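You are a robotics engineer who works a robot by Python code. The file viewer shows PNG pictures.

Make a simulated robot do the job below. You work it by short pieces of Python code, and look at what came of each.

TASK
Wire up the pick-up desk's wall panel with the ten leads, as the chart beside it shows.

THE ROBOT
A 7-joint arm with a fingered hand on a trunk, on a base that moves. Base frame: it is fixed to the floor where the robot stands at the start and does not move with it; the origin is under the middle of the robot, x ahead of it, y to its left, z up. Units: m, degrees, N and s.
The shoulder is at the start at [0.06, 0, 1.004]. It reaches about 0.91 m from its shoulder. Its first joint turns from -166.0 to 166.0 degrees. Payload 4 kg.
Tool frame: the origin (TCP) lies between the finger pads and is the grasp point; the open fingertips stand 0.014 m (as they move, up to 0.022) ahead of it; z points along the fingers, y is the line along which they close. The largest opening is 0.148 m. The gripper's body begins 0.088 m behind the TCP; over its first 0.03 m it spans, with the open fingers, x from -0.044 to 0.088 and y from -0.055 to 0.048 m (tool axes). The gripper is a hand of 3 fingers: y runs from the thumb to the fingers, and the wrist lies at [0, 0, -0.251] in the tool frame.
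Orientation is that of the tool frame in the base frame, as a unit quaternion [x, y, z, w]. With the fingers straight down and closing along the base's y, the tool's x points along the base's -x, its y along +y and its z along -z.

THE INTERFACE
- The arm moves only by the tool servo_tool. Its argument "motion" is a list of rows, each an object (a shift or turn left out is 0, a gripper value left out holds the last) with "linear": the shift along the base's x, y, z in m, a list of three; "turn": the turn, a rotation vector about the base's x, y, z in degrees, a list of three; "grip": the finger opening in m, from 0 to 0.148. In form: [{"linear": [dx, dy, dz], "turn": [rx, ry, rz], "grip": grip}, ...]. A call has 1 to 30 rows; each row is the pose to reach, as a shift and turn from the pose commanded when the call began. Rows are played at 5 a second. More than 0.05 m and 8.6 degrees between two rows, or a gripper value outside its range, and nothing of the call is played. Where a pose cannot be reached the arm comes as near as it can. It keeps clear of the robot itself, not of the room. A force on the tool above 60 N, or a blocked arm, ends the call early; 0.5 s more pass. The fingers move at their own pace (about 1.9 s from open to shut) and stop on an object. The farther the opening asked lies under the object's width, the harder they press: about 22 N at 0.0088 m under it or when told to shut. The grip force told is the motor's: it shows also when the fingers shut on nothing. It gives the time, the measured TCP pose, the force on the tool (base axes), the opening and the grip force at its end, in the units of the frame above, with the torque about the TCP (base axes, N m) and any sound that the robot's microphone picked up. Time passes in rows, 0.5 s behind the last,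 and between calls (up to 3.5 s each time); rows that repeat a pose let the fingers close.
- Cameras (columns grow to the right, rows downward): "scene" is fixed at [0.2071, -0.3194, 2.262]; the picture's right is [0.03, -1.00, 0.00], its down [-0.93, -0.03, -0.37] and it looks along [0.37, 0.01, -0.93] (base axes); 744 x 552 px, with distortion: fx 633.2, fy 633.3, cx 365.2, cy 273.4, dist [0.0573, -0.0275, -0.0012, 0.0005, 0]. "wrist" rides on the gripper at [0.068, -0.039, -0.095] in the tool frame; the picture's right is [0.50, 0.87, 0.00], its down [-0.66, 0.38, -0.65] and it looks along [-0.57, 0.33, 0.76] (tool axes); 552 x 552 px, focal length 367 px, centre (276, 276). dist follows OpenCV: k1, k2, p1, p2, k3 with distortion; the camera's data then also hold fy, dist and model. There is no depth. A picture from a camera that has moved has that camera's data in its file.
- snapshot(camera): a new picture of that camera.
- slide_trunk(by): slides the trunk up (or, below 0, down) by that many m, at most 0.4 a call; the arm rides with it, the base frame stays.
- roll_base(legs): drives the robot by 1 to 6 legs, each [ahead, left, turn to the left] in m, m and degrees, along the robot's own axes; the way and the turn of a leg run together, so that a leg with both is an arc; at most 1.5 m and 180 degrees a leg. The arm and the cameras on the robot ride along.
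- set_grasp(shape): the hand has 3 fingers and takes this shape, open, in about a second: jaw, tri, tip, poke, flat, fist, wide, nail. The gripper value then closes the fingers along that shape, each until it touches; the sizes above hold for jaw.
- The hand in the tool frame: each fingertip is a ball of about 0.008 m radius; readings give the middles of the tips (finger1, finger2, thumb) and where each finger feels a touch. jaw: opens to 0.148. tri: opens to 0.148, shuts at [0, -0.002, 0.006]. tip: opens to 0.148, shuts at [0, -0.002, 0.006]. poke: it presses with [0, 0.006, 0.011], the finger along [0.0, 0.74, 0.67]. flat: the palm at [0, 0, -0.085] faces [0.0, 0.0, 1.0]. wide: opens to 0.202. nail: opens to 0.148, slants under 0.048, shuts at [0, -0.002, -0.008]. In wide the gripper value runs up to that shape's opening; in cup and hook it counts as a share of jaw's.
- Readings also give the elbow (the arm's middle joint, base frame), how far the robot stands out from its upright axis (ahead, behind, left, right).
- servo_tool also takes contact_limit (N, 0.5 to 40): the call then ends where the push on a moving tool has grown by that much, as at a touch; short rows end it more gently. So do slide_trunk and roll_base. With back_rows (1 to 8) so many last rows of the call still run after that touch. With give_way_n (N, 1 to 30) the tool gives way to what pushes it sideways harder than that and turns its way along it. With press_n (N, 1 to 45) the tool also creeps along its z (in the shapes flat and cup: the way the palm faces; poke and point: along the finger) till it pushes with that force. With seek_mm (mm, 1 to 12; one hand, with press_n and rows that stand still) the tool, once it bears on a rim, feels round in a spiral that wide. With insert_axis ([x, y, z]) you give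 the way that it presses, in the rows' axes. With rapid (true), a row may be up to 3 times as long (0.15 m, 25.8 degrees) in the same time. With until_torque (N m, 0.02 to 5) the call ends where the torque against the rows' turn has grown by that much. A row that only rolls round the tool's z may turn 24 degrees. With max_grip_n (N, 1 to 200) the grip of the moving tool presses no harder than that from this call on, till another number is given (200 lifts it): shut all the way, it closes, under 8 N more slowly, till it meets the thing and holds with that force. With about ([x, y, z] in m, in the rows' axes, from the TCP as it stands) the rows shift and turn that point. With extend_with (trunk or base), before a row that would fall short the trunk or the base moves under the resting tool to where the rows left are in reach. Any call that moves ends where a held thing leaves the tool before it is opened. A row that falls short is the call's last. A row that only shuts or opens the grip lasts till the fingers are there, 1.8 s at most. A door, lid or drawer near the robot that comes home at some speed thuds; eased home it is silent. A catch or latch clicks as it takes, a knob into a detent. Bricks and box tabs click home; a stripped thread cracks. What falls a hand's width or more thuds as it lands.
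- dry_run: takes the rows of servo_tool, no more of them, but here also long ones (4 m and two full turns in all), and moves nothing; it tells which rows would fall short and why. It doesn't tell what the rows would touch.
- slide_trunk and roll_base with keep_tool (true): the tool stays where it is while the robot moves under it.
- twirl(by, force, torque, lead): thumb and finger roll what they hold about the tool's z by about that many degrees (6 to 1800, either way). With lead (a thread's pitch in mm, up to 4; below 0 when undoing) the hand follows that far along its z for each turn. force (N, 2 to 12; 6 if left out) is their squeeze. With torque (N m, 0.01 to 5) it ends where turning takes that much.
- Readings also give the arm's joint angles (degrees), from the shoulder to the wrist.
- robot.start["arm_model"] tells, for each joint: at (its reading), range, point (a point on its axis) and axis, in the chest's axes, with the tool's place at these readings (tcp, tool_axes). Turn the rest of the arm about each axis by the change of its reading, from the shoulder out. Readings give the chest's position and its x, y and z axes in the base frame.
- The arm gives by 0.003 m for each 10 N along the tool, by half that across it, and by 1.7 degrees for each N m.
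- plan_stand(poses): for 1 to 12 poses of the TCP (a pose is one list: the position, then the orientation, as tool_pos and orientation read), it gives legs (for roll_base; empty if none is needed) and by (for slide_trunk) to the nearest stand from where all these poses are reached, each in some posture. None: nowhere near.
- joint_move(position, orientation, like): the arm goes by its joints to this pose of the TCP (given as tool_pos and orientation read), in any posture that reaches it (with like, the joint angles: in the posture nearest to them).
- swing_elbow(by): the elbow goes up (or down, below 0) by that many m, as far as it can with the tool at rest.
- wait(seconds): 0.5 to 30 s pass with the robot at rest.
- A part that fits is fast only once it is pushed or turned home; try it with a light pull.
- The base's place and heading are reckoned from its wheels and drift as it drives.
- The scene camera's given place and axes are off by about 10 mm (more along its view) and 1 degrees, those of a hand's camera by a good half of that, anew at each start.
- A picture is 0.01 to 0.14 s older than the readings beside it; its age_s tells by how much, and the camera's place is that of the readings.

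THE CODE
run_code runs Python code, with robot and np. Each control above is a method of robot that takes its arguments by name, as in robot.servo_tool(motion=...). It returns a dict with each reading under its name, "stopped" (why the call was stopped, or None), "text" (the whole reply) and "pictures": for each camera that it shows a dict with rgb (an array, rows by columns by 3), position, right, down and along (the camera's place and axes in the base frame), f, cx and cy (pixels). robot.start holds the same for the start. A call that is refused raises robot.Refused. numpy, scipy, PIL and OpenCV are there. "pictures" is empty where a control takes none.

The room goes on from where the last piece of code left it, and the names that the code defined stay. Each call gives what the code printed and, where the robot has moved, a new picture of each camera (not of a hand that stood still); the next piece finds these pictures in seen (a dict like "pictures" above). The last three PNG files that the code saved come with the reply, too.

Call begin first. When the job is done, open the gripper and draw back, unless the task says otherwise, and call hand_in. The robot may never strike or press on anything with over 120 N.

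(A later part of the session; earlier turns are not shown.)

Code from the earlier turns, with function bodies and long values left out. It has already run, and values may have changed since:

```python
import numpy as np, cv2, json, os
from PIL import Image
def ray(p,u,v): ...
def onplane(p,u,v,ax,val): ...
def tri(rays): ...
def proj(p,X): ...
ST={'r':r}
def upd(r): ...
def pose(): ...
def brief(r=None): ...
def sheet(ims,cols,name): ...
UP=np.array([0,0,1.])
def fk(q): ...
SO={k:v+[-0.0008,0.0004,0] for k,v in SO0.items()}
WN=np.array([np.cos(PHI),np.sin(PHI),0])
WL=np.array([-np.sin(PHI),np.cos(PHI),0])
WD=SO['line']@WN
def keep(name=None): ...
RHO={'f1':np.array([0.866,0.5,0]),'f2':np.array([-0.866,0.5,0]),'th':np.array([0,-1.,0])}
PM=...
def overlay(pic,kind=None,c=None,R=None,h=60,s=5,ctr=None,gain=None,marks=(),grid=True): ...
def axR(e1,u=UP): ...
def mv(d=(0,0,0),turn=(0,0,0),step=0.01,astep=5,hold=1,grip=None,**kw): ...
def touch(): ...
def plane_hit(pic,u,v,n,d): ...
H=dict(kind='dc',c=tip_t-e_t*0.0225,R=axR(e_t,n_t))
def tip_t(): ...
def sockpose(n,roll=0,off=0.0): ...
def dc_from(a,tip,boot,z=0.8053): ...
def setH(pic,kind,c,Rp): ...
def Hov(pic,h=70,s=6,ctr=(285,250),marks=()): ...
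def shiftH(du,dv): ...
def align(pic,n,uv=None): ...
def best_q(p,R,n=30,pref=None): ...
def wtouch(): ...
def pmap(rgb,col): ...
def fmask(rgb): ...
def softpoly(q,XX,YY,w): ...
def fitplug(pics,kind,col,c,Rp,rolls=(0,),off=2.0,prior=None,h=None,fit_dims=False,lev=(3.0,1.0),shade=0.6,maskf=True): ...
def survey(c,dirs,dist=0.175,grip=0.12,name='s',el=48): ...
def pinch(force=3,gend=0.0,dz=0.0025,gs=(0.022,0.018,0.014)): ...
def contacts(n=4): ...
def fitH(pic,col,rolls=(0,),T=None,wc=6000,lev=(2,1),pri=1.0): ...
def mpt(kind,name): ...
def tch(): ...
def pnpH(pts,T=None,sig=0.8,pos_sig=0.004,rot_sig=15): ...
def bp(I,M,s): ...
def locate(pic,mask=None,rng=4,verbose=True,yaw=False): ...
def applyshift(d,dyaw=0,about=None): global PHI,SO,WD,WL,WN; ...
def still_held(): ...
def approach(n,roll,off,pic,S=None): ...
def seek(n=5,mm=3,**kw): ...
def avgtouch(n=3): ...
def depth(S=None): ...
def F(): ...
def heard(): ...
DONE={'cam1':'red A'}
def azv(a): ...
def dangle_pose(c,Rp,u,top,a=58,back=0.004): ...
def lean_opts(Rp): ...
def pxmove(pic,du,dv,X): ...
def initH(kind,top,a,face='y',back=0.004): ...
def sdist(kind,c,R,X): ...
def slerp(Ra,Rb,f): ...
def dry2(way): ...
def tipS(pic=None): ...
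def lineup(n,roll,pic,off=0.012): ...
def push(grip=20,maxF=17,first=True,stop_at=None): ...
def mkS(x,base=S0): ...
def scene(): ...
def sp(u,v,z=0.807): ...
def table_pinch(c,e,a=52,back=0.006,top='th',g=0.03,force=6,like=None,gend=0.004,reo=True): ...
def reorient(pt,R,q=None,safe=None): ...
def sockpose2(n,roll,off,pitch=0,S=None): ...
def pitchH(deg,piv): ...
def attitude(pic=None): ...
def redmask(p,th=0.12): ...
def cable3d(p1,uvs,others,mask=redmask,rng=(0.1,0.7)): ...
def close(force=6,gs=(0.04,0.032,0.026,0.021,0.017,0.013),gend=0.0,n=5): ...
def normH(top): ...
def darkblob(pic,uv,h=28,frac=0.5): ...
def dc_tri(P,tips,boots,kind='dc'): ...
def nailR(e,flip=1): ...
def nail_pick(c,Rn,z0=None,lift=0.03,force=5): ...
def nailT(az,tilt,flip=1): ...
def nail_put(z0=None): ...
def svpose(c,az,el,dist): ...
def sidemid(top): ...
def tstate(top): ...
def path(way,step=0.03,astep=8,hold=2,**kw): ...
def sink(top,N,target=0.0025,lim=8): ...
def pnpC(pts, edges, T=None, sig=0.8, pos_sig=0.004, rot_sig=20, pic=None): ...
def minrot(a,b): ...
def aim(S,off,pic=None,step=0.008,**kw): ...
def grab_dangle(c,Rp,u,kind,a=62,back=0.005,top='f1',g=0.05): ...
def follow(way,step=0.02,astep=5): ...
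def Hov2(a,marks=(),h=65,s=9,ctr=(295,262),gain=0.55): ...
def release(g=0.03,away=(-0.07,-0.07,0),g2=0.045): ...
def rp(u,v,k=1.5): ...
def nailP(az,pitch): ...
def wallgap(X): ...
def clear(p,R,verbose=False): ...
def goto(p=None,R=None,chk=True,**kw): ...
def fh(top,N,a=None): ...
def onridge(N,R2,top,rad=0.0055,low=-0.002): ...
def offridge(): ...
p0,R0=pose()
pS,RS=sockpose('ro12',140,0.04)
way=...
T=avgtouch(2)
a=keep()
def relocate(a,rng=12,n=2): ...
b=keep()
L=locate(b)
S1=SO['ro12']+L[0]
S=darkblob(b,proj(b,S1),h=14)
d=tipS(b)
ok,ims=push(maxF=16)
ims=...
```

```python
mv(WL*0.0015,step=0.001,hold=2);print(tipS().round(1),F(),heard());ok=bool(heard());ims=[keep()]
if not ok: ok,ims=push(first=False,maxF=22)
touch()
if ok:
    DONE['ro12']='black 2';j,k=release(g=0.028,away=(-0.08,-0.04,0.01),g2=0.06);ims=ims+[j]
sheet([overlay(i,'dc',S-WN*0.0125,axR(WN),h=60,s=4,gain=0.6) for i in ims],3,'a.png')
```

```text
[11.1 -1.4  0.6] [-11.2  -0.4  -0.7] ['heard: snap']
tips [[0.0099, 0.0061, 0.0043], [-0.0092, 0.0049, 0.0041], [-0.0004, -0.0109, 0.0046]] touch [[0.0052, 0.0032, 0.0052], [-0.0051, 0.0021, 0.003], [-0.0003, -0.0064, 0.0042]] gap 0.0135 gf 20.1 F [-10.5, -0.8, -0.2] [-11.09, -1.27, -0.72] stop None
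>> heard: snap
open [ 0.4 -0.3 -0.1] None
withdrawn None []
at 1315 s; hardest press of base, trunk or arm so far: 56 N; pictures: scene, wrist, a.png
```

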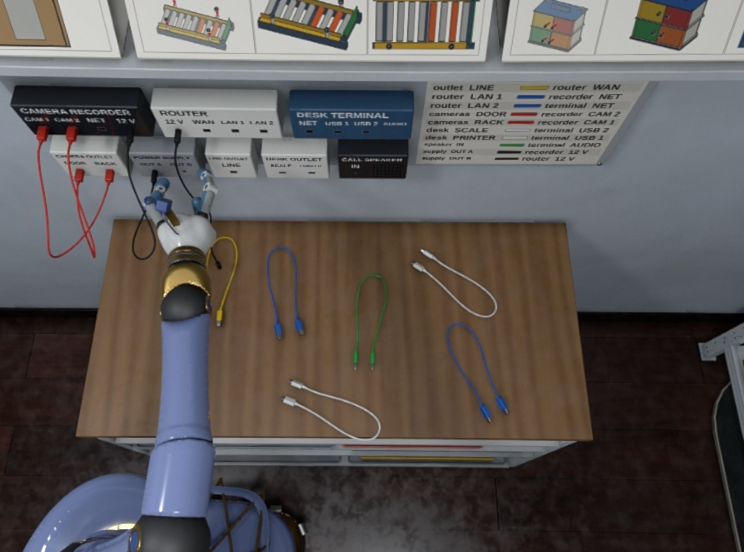

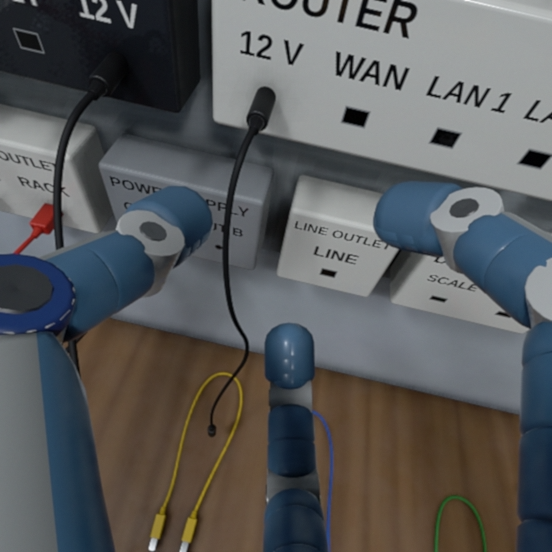

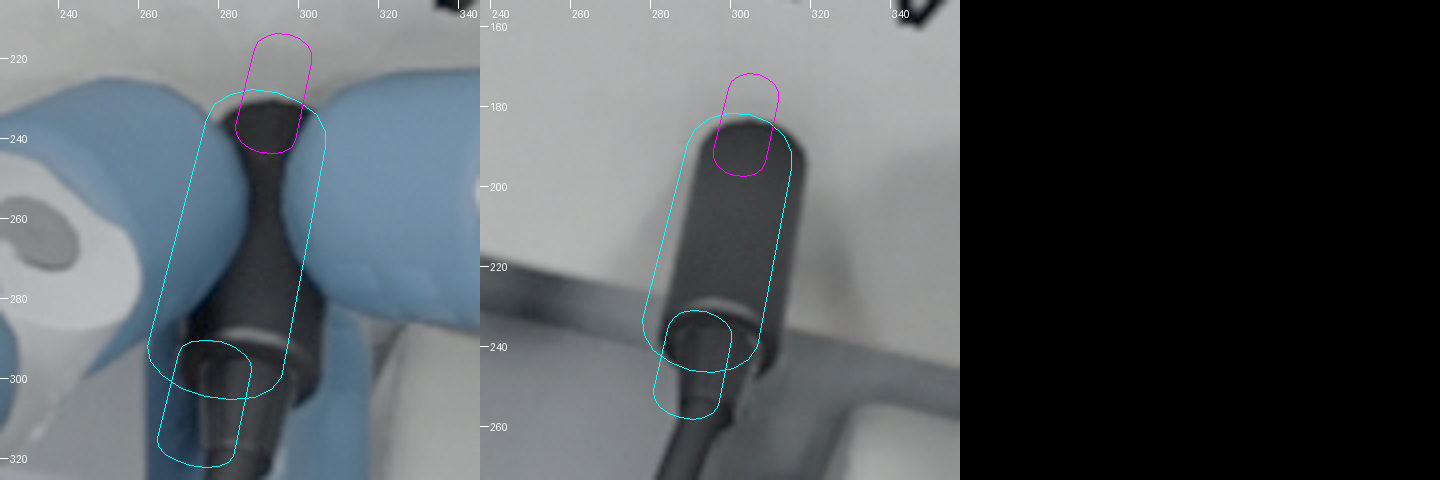

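```python
sc=scene();c0,e_=tri([ray(k,212,431),ray(sc,218,265)]);print(c0,e_)
goto([0.60,-0.02,1.25],step=0.025,grip=0.10,max_grip_n=200)
def survey_dangle(c0,safe=None,dirs=((-5,25),(30,25),(65,25))):
    p,R=svpose(c0,dirs[0][0],dirs[0][1],0.23)
    reorient(p,R,best_q(p,R,pref=[0,40,0,100,0,30,-60]),safe=safe or [0.58,c0[1]-0.05,1.02])
    P=survey(c0,list(dirs),dist=0.23,grip=0.10);brief()
    sheet([overlay(p,ctr=proj(p,c0),h=60,s=5) for p in P],3,'a.png');return P
P=survey_dangle(c0)
```

```text
[0.7632 0.0857 0.8748] [0.0005646133316628493, 0.0005646133316630531]
J [19.7, 15.2, 7.7, 119.4, 1.0, 21.9, -67.5] 
stop None pos [0.7169, -0.0012, 0.9244] q [-0.295, 0.932, 0.151, 0.143] F [0.5, 0.4, -0.2] gap 0.0972 gf 0.0 J [42.4, 65.3, 43.8, 61.7, -17.6, 59.2, -136.6]
at 1327 s; hardest press of base, trunk or arm so far: 56 N; pictures: scene, wrist, a.png
```

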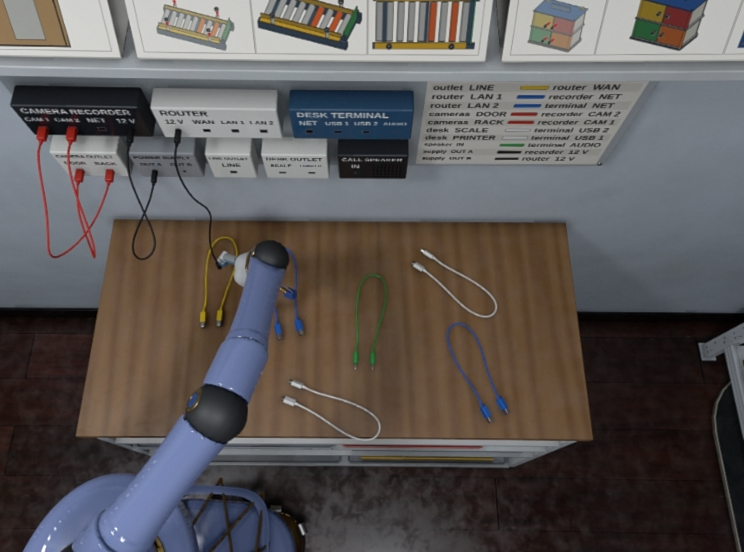

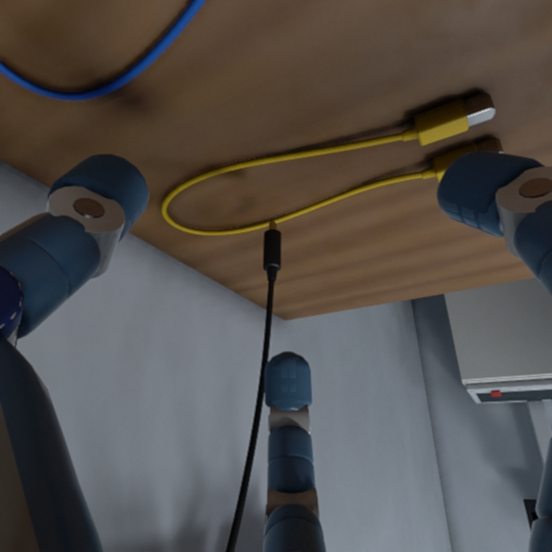

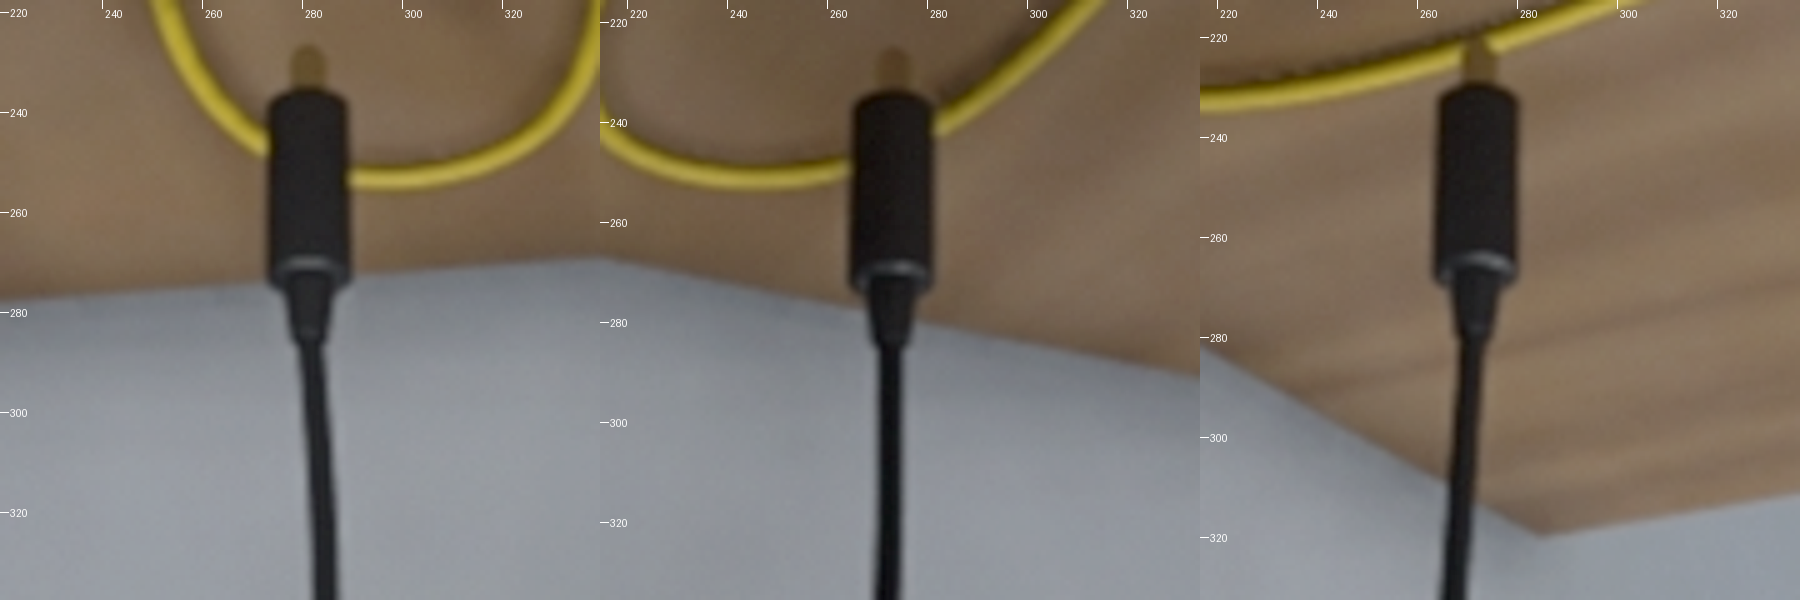

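```python
c,e=dc_tri(P,[(281,229.7),(273,228.5),(272.3,223)],[(281.7,286),(272.7,284.5),(271.3,280)])
Rp=axR(e,azv(0));u=azv(215)
a=grab_dangle(c,Rp,u,'dc');im0=overlay(a,'dc',c,Rp,h=80,s=3)
close(8);initH('dc','f1',72,back=0.005);H['c']=H['c']+RHO['f1']*0.005
def to_lower(n,roll,off=0.035):
    p0,R0=pose();pS,RS=sockpose(n,roll,off)
    way=[(np.array([p0[0]-0.015,p0[1]-0.008,0.93]),slerp(R0,RS,0.3)),(np.array([p0[0]-0.03,(p0[1]+pS[1])/2-0.025,1.03]),slerp(R0,RS,0.75)),(pS+[-0.03,-0.015,-0.02],RS),(pS,RS),(pS+WN*0.05,RS)]
    t=dry2(way);print(t)
    if 'every row' not in t: return way
    follow(way[:4]);brief();return way
if len(tch())==3:
    way=to_lower('outb',170)
    T=avgtouch(2);a=keep();L=locate(a)
    Hov2(a,[SO['outb']+L[0]]).save('a.png')
im0.save('b.png')
```

```text
tip [0.7673 0.0866 0.8368] boot [0.7676 0.0868 0.8785] len 0.0416 err [0.0001 0.0004 0.0004] [0.0001 0.0002 0.0001] az -157.2
every row is in reach
stop None pos [0.766, 0.0859, 0.8661] q [-0.522, 0.819, 0.01, 0.237] F [0.2, -0.4, 1.0] gap 0.0507 gf 0.2 J [35.1, 67.3, 43.0, 72.9, -32.1, 32.7, -150.1]
tips [[0.0085, 0.0053, 0.0046], [-0.0106, 0.0057, 0.0039], [-0.0006, -0.0143, 0.0047]] touch [[0.004, 0.0011, 0.0058], [-0.006, 0.0017, 0.0023], [-0.0003, -0.008, 0.0036]] gap 0.015 gf 8.0 F [0.3, -0.1, 0.1] [0.17, -0.05, -0.04] stop None
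every row is in reach
[[3.4, 1.9, 5.9], [-6.6, 2.0, 4.2], [-1.0, -8.5, 5.3]] 7.8 0.0135 [-0.1  0.4 -0.2]
[[4.4, 1.9, 6.1], [-6.0, 1.7, 3.6], [-0.6, -7.9, 4.6]] 7.8 0.0134 [ 0.8  0.1 -0.5]
[[4.2, 2.7, 6.0], [-6.2, 2.2, 4.6], [-1.2, -7.8, 5.3]] 8.1 0.0134 [-0.2  0.6  0.1]
[[3.0, 2.2, 4.7], [-5.8, 1.7, 4.4], [-0.7, -8.5, 5.1]] 8.0 0.0134 [-0.1  0.6  0.2]
stop None pos [0.792, 0.1052, 1.1348] q [0.704, -0.175, 0.554, -0.407] F [-0.1, 0.6, 0.2] gap 0.0134 gf 8.0 J [-27.3, 57.7, -61.4, 103.3, -27.5, -80.1, -160.7]
locate n,t,z [ 0.8   1.02 -0.85] ncc 0.84 px 16734
at 1345 s; hardest press of base, trunk or arm so far: 56 N; pictures: scene, wrist, a.png, b.png
```

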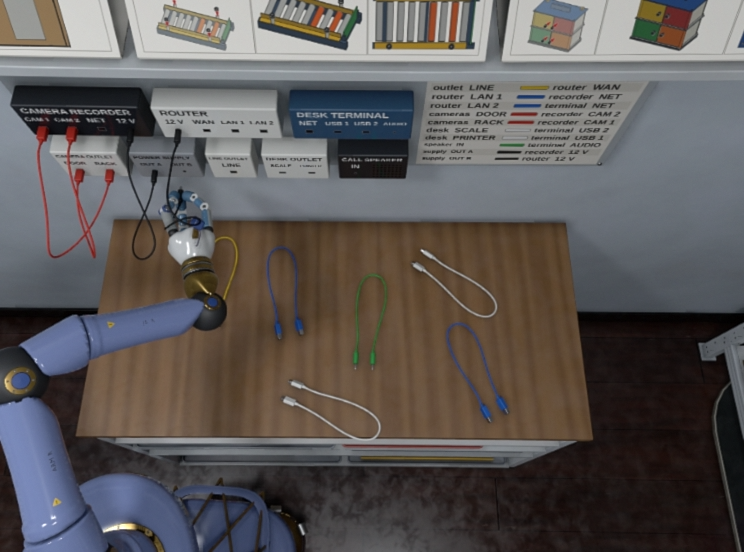

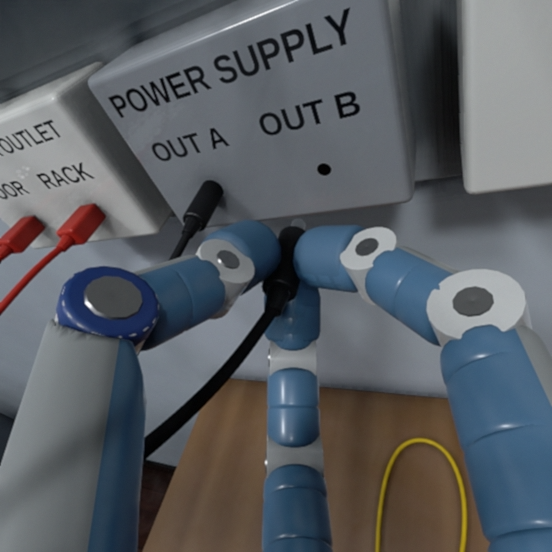

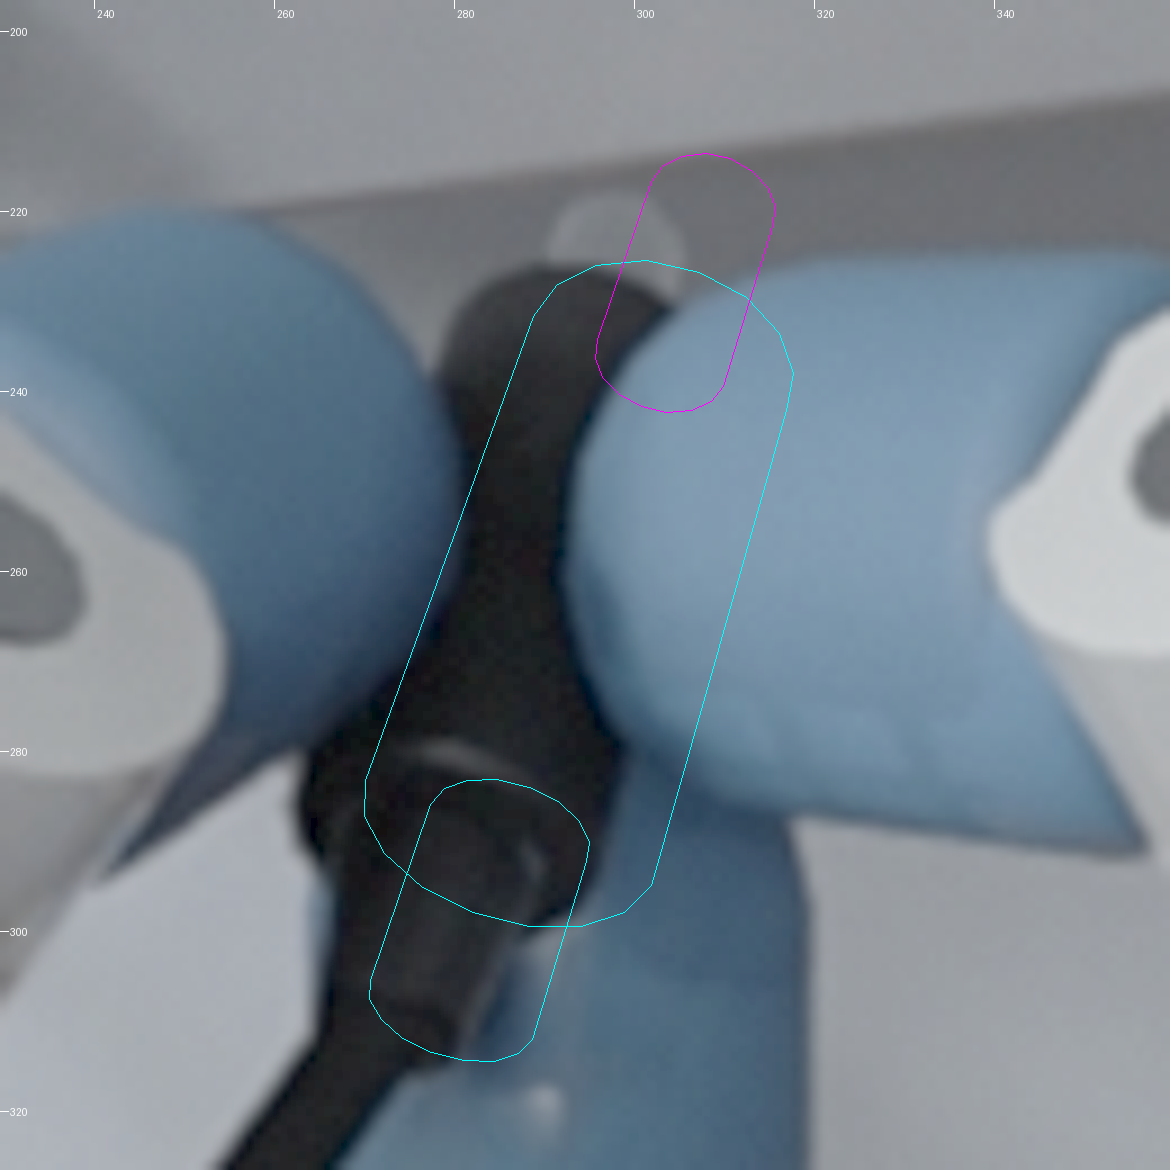

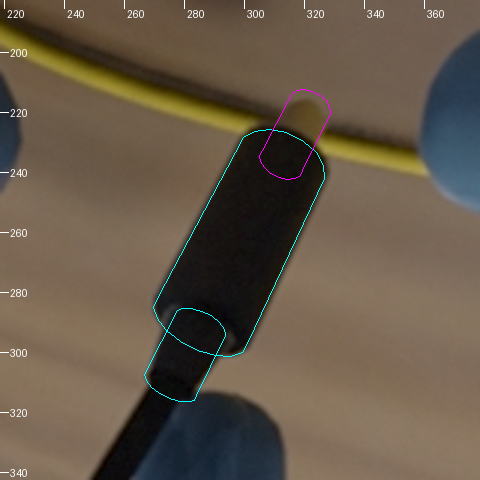

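```python
pnpC({'boot':(272.3,311),'tipc':(298,225.3)},[('b',(278.5,237)),('b',(263.3,281)),('b',(298.5,282)),('b',(296.5,293)),('F',(283,229)),('F',(291,225.7)),('F',(302,229)),('R',(278,278.5)),('R',(285,280.3)),('R',(290,299.5)),('R',(262.7,288))],T)
S=darkblob(a,proj(a,SO['outb']+L[0]),h=14)
aim(S,0.009,a);b=keep();S=darkblob(b,proj(b,S),h=14);ST['S']=S;attitude(b)
sc=scene()
sheet([Hov2(b,[S],h=60,s=7,ctr=(292,255)),overlay(sc,ctr=(185,210),h=84,s=5)],2,'a.png')
```

```text
dx [-1.1 -2.5 -0.7  0.7 -1.8] sd [0.4 0.3 0.6 0.7 0.6] res [ 0.8 -1.2  0.2 -1.2  0.1  0.7  0.   1.   0.5  1.3  0.7  0.7  0.9  1.   0.7  0.7  1.3 -1.4]
c [ 0.0002 -0.0018  0.009 ] e [0.2472 0.1295 0.9603] angle 16.2 tip [0.0058 0.0012 0.0306] contacts [array([-2.6,  6.1,  2. ]), array([-6.1, -2.2,  6.4]), array([-5.1, -2.6, -4.5])]
blob px 116 size 5.0 4.9
move [26.4  0.7 -1.1] [-0.   0.4 -1.9]
blob px 133 size 5.0 5.0
nose yaw(left+) -0.2 pitch(up+) 0.1 roll 170.1 tip [-8.9 -0.3 -0.9]
at 1346 s; hardest press of base, trunk or arm so far: 56 N; pictures: scene, wrist, a.png
```

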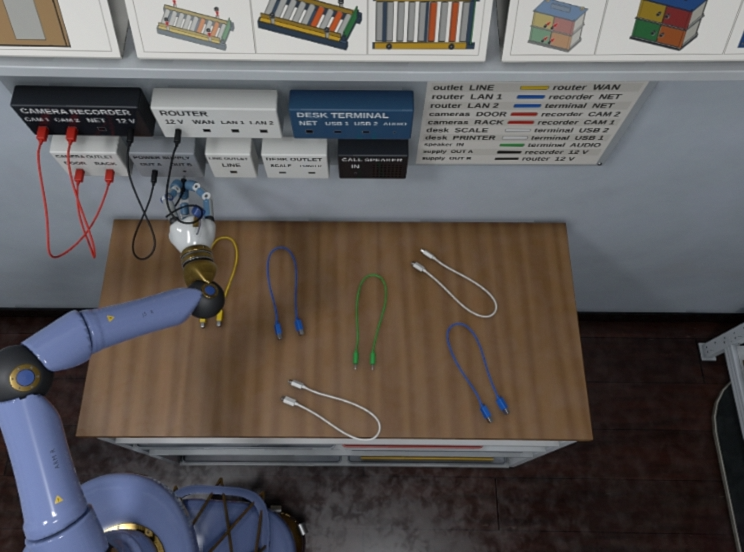

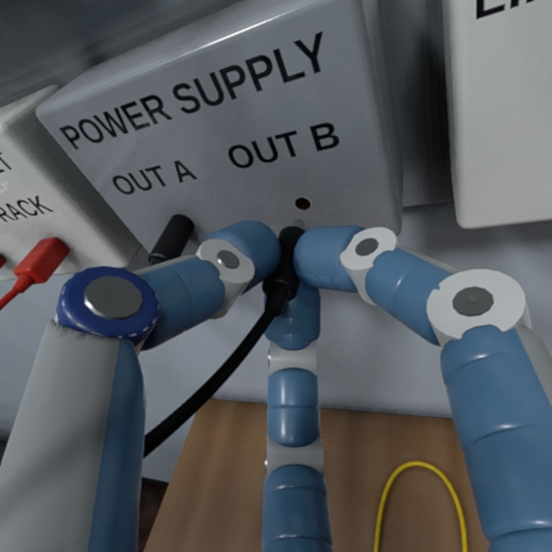

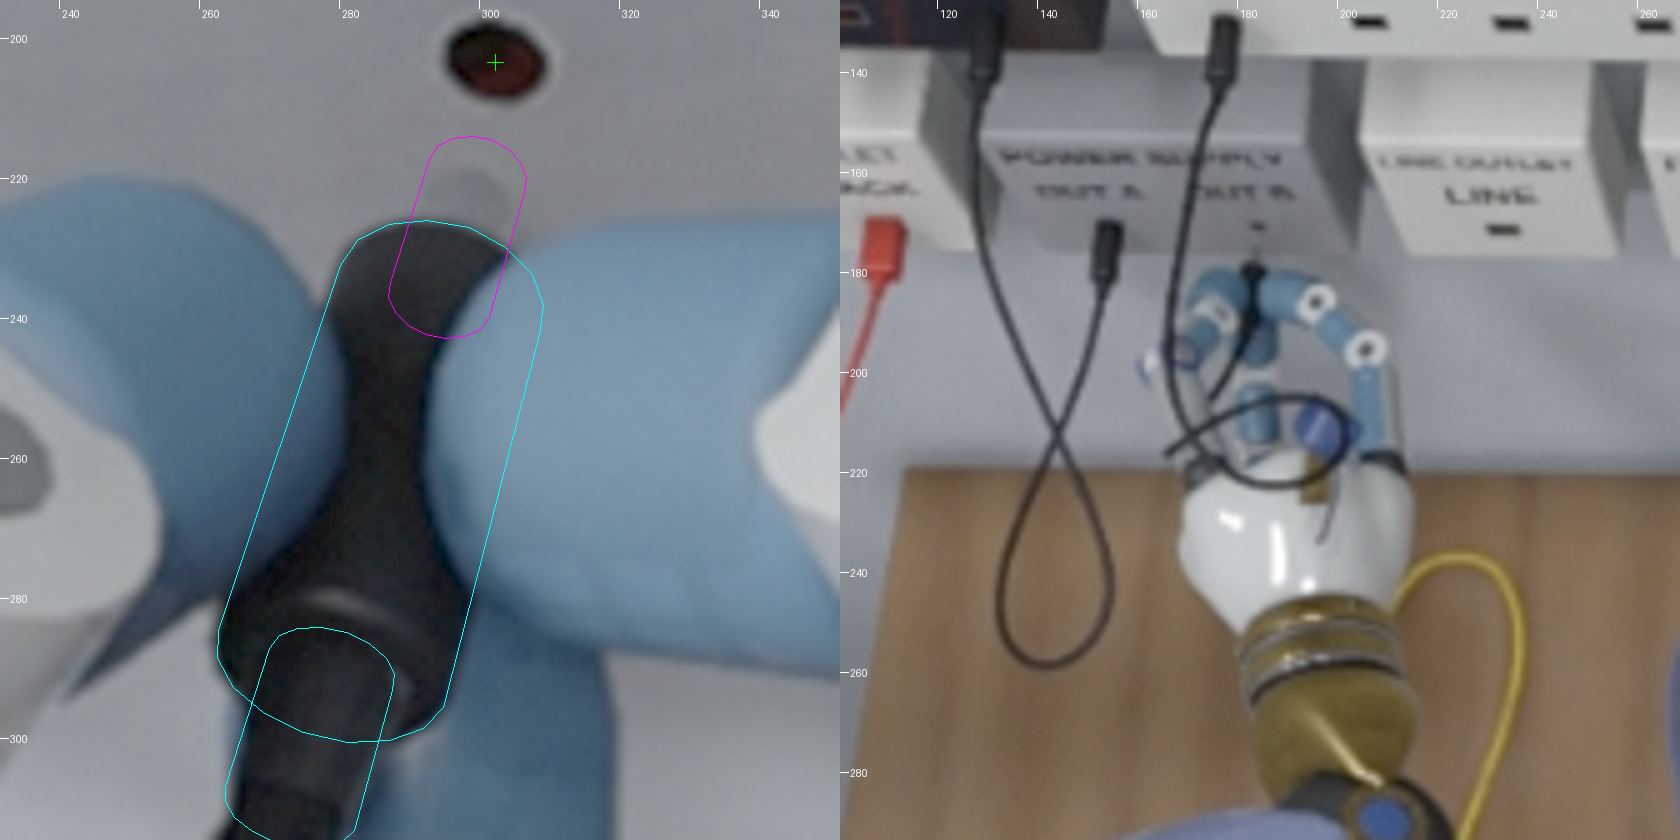

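```python
def push(grip=20,maxF=20,first=True):
    m=PM[H['kind']];Ln=m['Ln']*1000;ims=[]
    if first:
        r=mv(WN*0.012,step=0.001,contact_limit=3);ims.append(keep());print('touch',tipS(ims[-1]).round(1),F(),(r['stopped'] or '')[:40])
    upd(robot.servo_tool(motion=[{'grip':0.0}]*2,max_grip_n=grip));snapd=False;wig=0
    for k in range(14):
        f=F();lat=np.clip((WL*f[1]+UP*f[2])*0.0003,-0.0008,0.0008)
        if f[0]<-14.5 and wig<2:
            wig+=1;h=[]
            for dv in (WL*0.0015,-WL*0.003,WL*0.0015+UP*0.0015,-UP*0.003,UP*0.0015):
                r=mv(dv,step=0.0015,hold=1);h=heard()
                if h: break
            print('wiggle',F(),h)
        else:
            r=mv(WN*0.002+lat,hold=2);h=heard()
        pic=keep();d=tipS(pic);f=F();print(k,d.round(1),f,r['gripper_force'],h,r['stopped'] or '')
        if h and 'snap' in h[0]: snapd=True;break
        if h: break
        if len(tch())<2: print('lost');break
        if (f[0]<-7 and d[0]<3.0) or f[0]<-maxF or d[0]>Ln+5: break
    ims.append(pic)
    if snapd:
        mv(WN*0.001,hold=1);mv(-WN*0.0035,step=0.002,hold=1);print('seated',tipS().round(1),F())
    return snapd,ims
d=tipS(b);mv((-WL*d[1]-UP*d[2]+WN*(-d[0]-4))/1000,hold=1)
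ok,ims=push();touch()
if ok:
    DONE['outb']='black 2';j,k=release(g=0.028,away=(-0.03,-0.04,-0.05),g2=0.04);ims=ims+[j]
sheet([overlay(i,'dc',S-WN*0.0125,axR(WN),h=60,s=4,gain=0.6) for i in ims],3,'a.png')
```

```text
touch [1.8 0.8 0.7] [-1.5  0.  -1.3] stopped in row 9: the force on the tool 
0 [2.5 0.3 1.1] [-3.5 -0.5  0.2] 20.2 [] 
1 [3.3 0.2 1.6] [-5.2 -1.2 -0.1] 20.1 [] 
2 [ 6.  -0.1  1.6] [-7.4 -0.7 -0.4] 19.6 [] 
3 [6.1 0.  1.6] [-9.7 -0.2 -0.2] 19.3 [] 
4 [ 7.2 -1.1  1.1] [-11.7   0.2   0.5] 19.5 [] 
5 [10.4 -0.4  0.8] [-8.8  0.6  0.4] 19.6 ['heard: snap'] 
seated [10.2 -0.2  0.4] [-3.1 -0.9  1.4]
tips [[0.0062, 0.0051, 0.0034], [-0.0091, 0.0059, 0.0047], [-0.0004, -0.0126, 0.0049]] touch [[0.0031, 0.0005, 0.005], [-0.006, 0.0032, 0.0025], [-0.0012, -0.0083, 0.0047]] gap 0.0133 gf 20.0 F [-3.0, -1.1, 1.4] None stop None
open [ 0.8 -0.2 -0.6] None
withdrawn None []
at 1362 s; hardest press of base, trunk or arm so far: 56 N; pictures: scene, wrist, a.png
```

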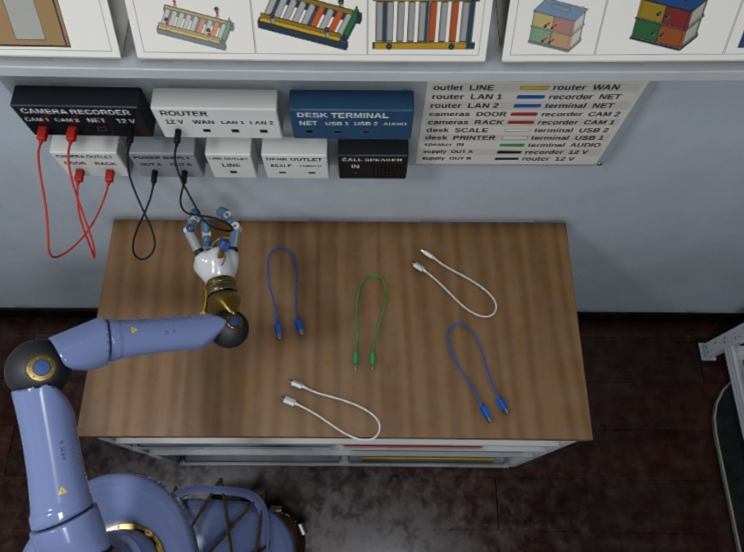

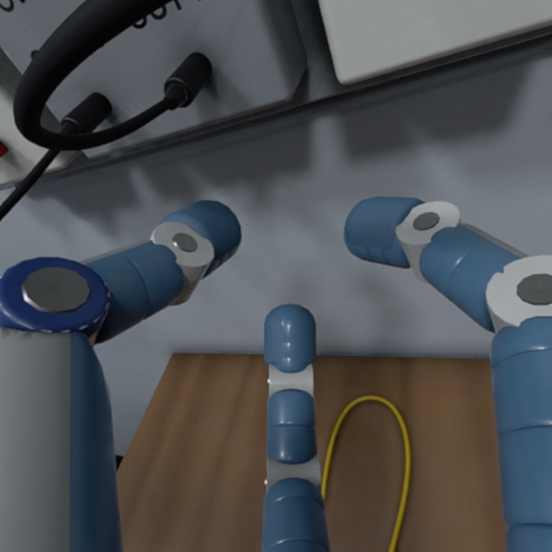

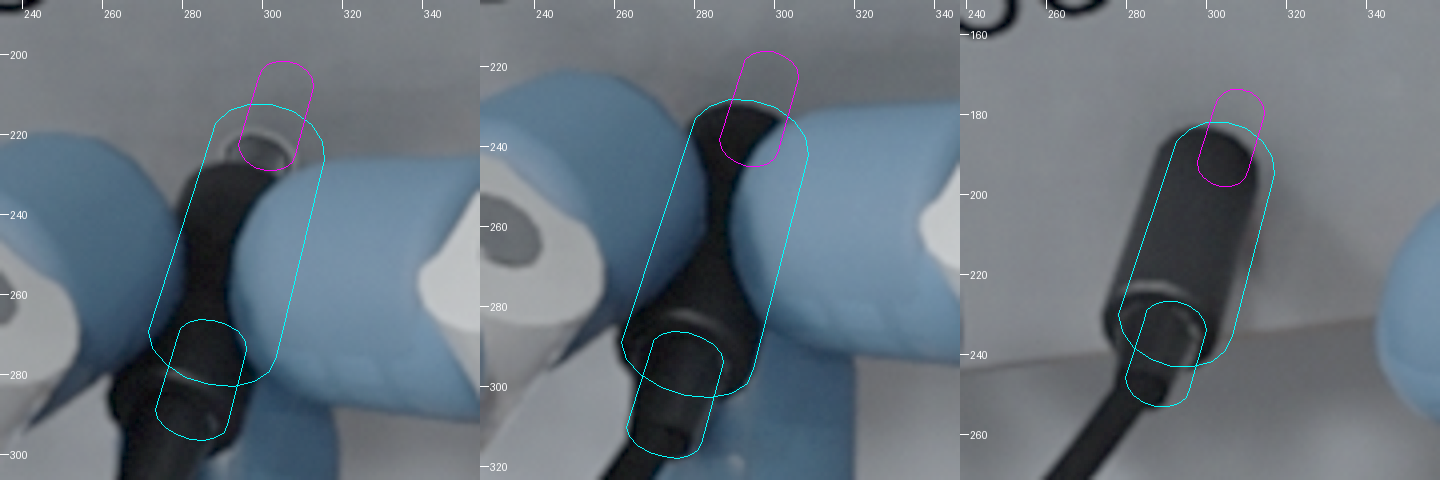

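```python
goto([0.62,0.0,1.05],step=0.02,grip=0.12,max_grip_n=200)
p,R=svpose(np.array([0.56,-0.05,0.807]),0,65,0.30)
reorient(p,R,best_q(p,R,pref=[0,40,0,100,0,50,-60]),safe=[0.55,0.0,1.0])
r=upd(robot.roll_base(legs=[[0,-0.38,0]]));print(r['stopped'],r['robot x, y, heading'],r['tool_pos'])
Q=[]
for c_,az in (([0.55,-0.22,0.807],0),([0.50,-0.58,0.807],-20),([0.79,-0.42,0.807],0)):
    p,R=svpose(np.array(c_),az,60,0.25);goto(p,R,hold=2);Q.append(keep())
sheet([Image.fromarray(q['rgb']).rotate(180).resize((660,660),Image.BICUBIC) for q in Q],3,'a.png');brief()
```

```text
J [12.2, 37.1, -3.6, 85.0, -1.9, 73.3, -73.6] 
None [0.0602, -0.2565, 1.7] [0.562, -0.3776, 1.0012]
goto err 0.0169 1.1 [15.8, 78.8, -2.5, 17.4, -0.2, 94.5, -74.1]
Traceback (most recent call last):
  File "code196", line 7, in <module>
    p,R=svpose(np.array(c_),az,60,0.25);goto(p,R,hold=2);Q.append(keep())
                                        ~~~~^^^^^^^^^^^^
  File "code178", line 22, in goto
    return _goto0(p,R,**kw)
  File "code60", line 20, in goto
    if not soft and (e>0.015 or ea>4): raise RuntimeError('fell short')
                                       ^^^^^^^^^^^^^^^^^^^^^^^^^^^^^^^^
RuntimeError: fell short
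at 1378 s; hardest press of base, trunk or arm so far: 56 N; pictures: scene, wrist
```

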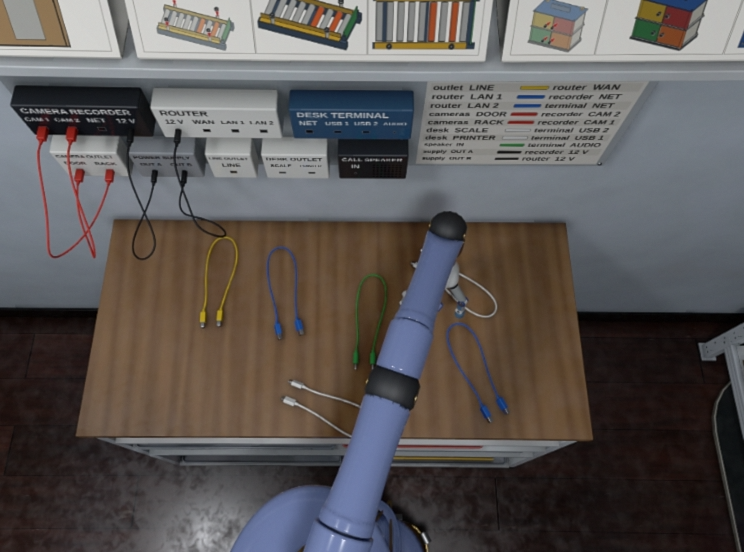

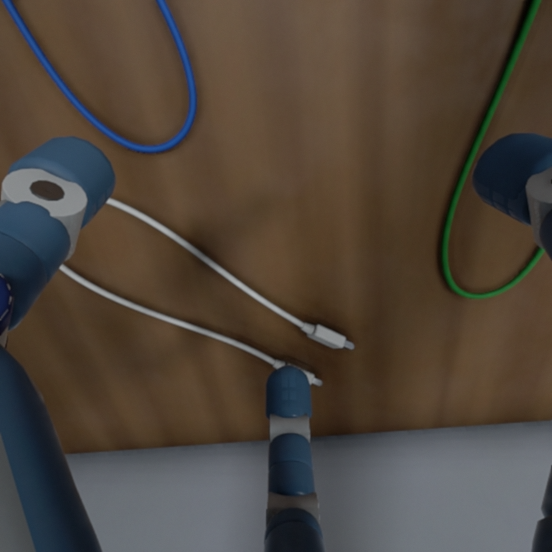

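```python
Q.append(keep());goto([0.62,-0.38,0.95])
sheet([Image.fromarray(q['rgb']).resize((990,990),Image.BICUBIC) for q in Q[:2]],2,'a.png')
```

```text
at 1380 s; hardest press of base, trunk or arm so far: 56 N; pictures: scene, wrist, a.png
```

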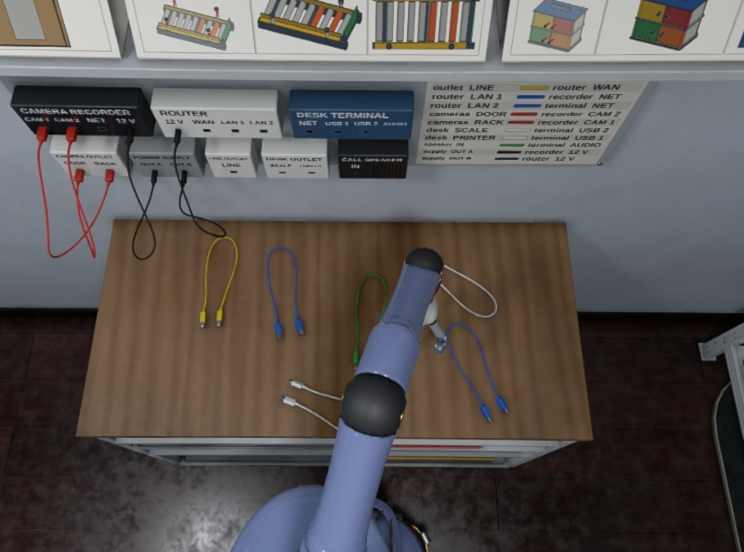

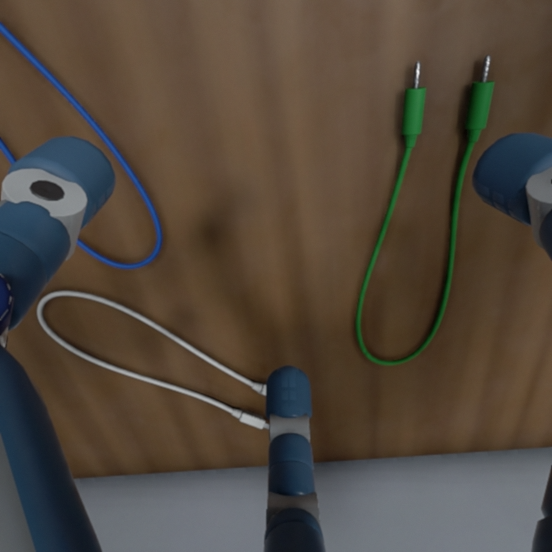

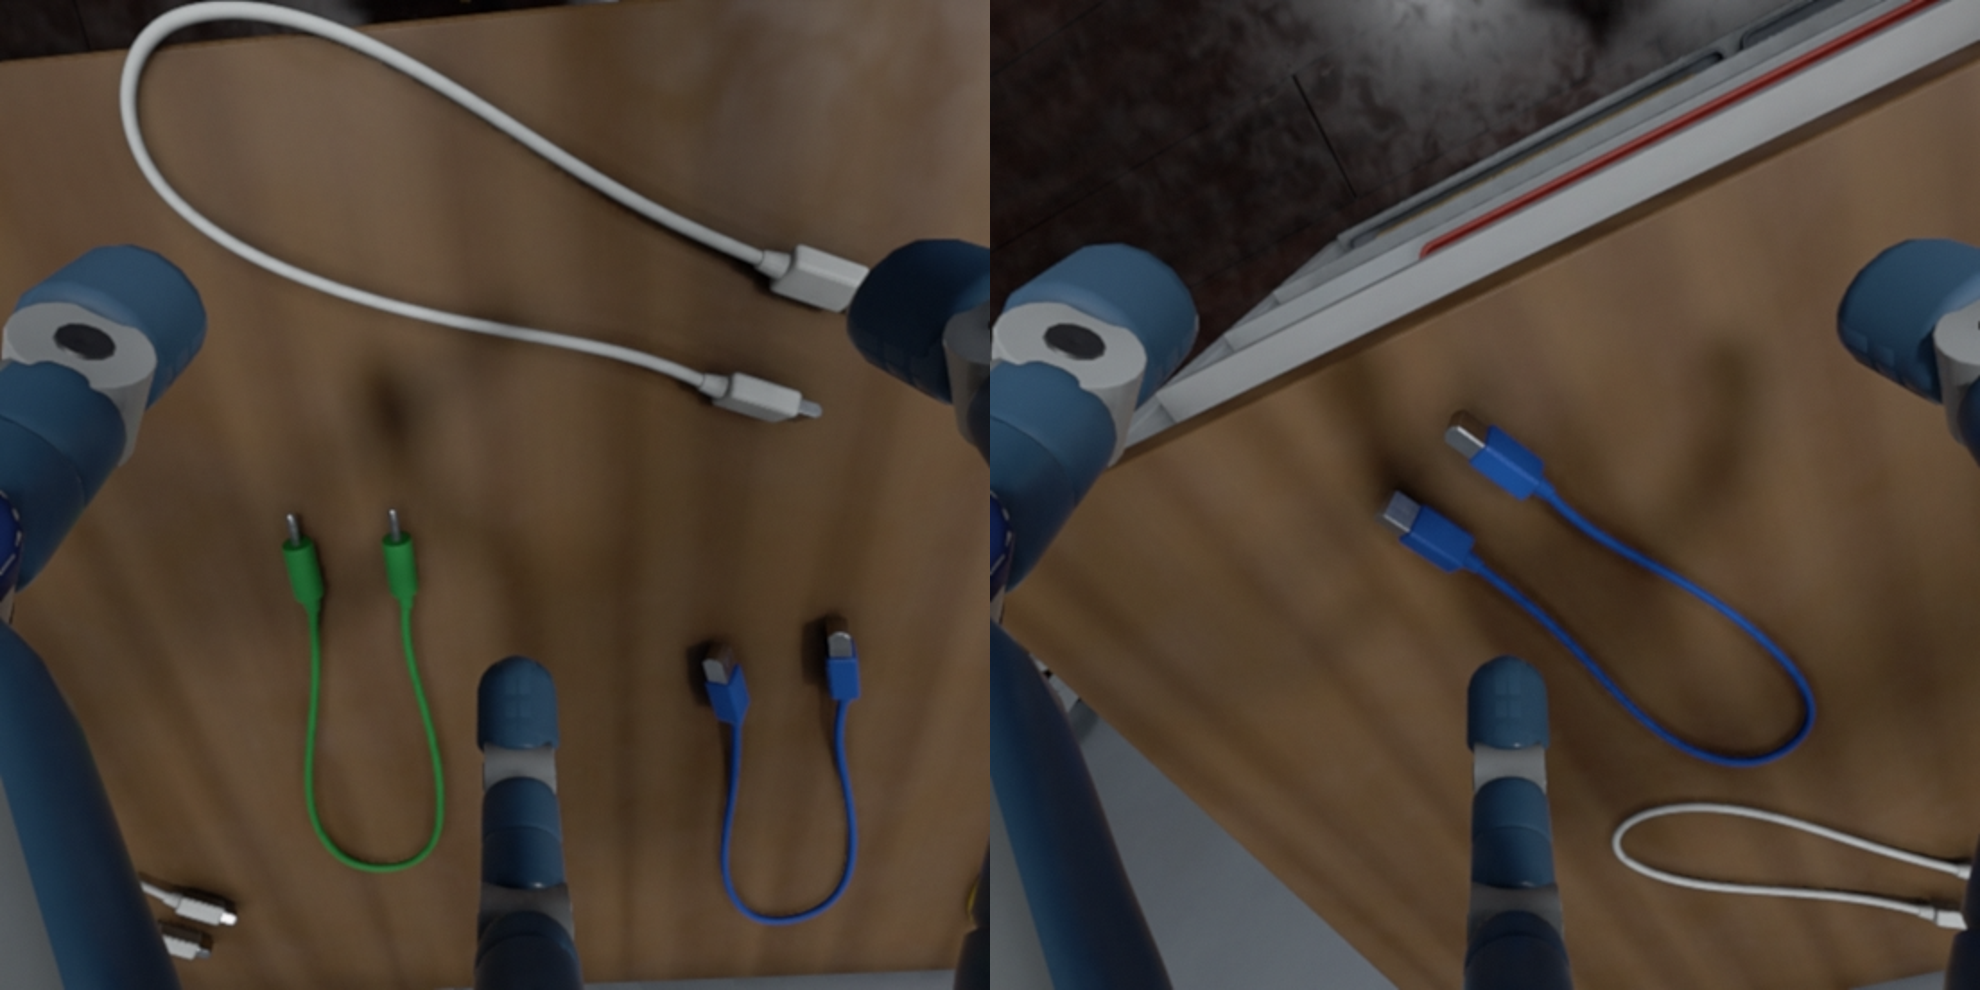

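```python
cU=onplane(Q[0],422,220,2,0.808);print(cU)
p,R=svpose(cU,10,55,0.17);goto(p+[0,0,0.08],R)
P=survey(cU,[(10,55),(70,50),(125,55)],dist=0.17);brief()
sheet([overlay(p,ctr=proj(p,cU),h=52,s=6,gain=1.0) for p in P],3,'a.png')
```

```text
[ 0.5093 -0.1288  0.808 ]
stop None pos [0.5186, -0.1549, 0.8491] q [0.738, -0.673, 0.052, 0.009] F [1.1, -0.5, 0.3] gap 0.1184 gf 0.0 J [2.5, 40.3, 22.2, 117.4, -43.5, 29.3, -130.0]
at 1389 s; hardest press of base, trunk or arm so far: 56 N; pictures: scene, wrist, a.png
```

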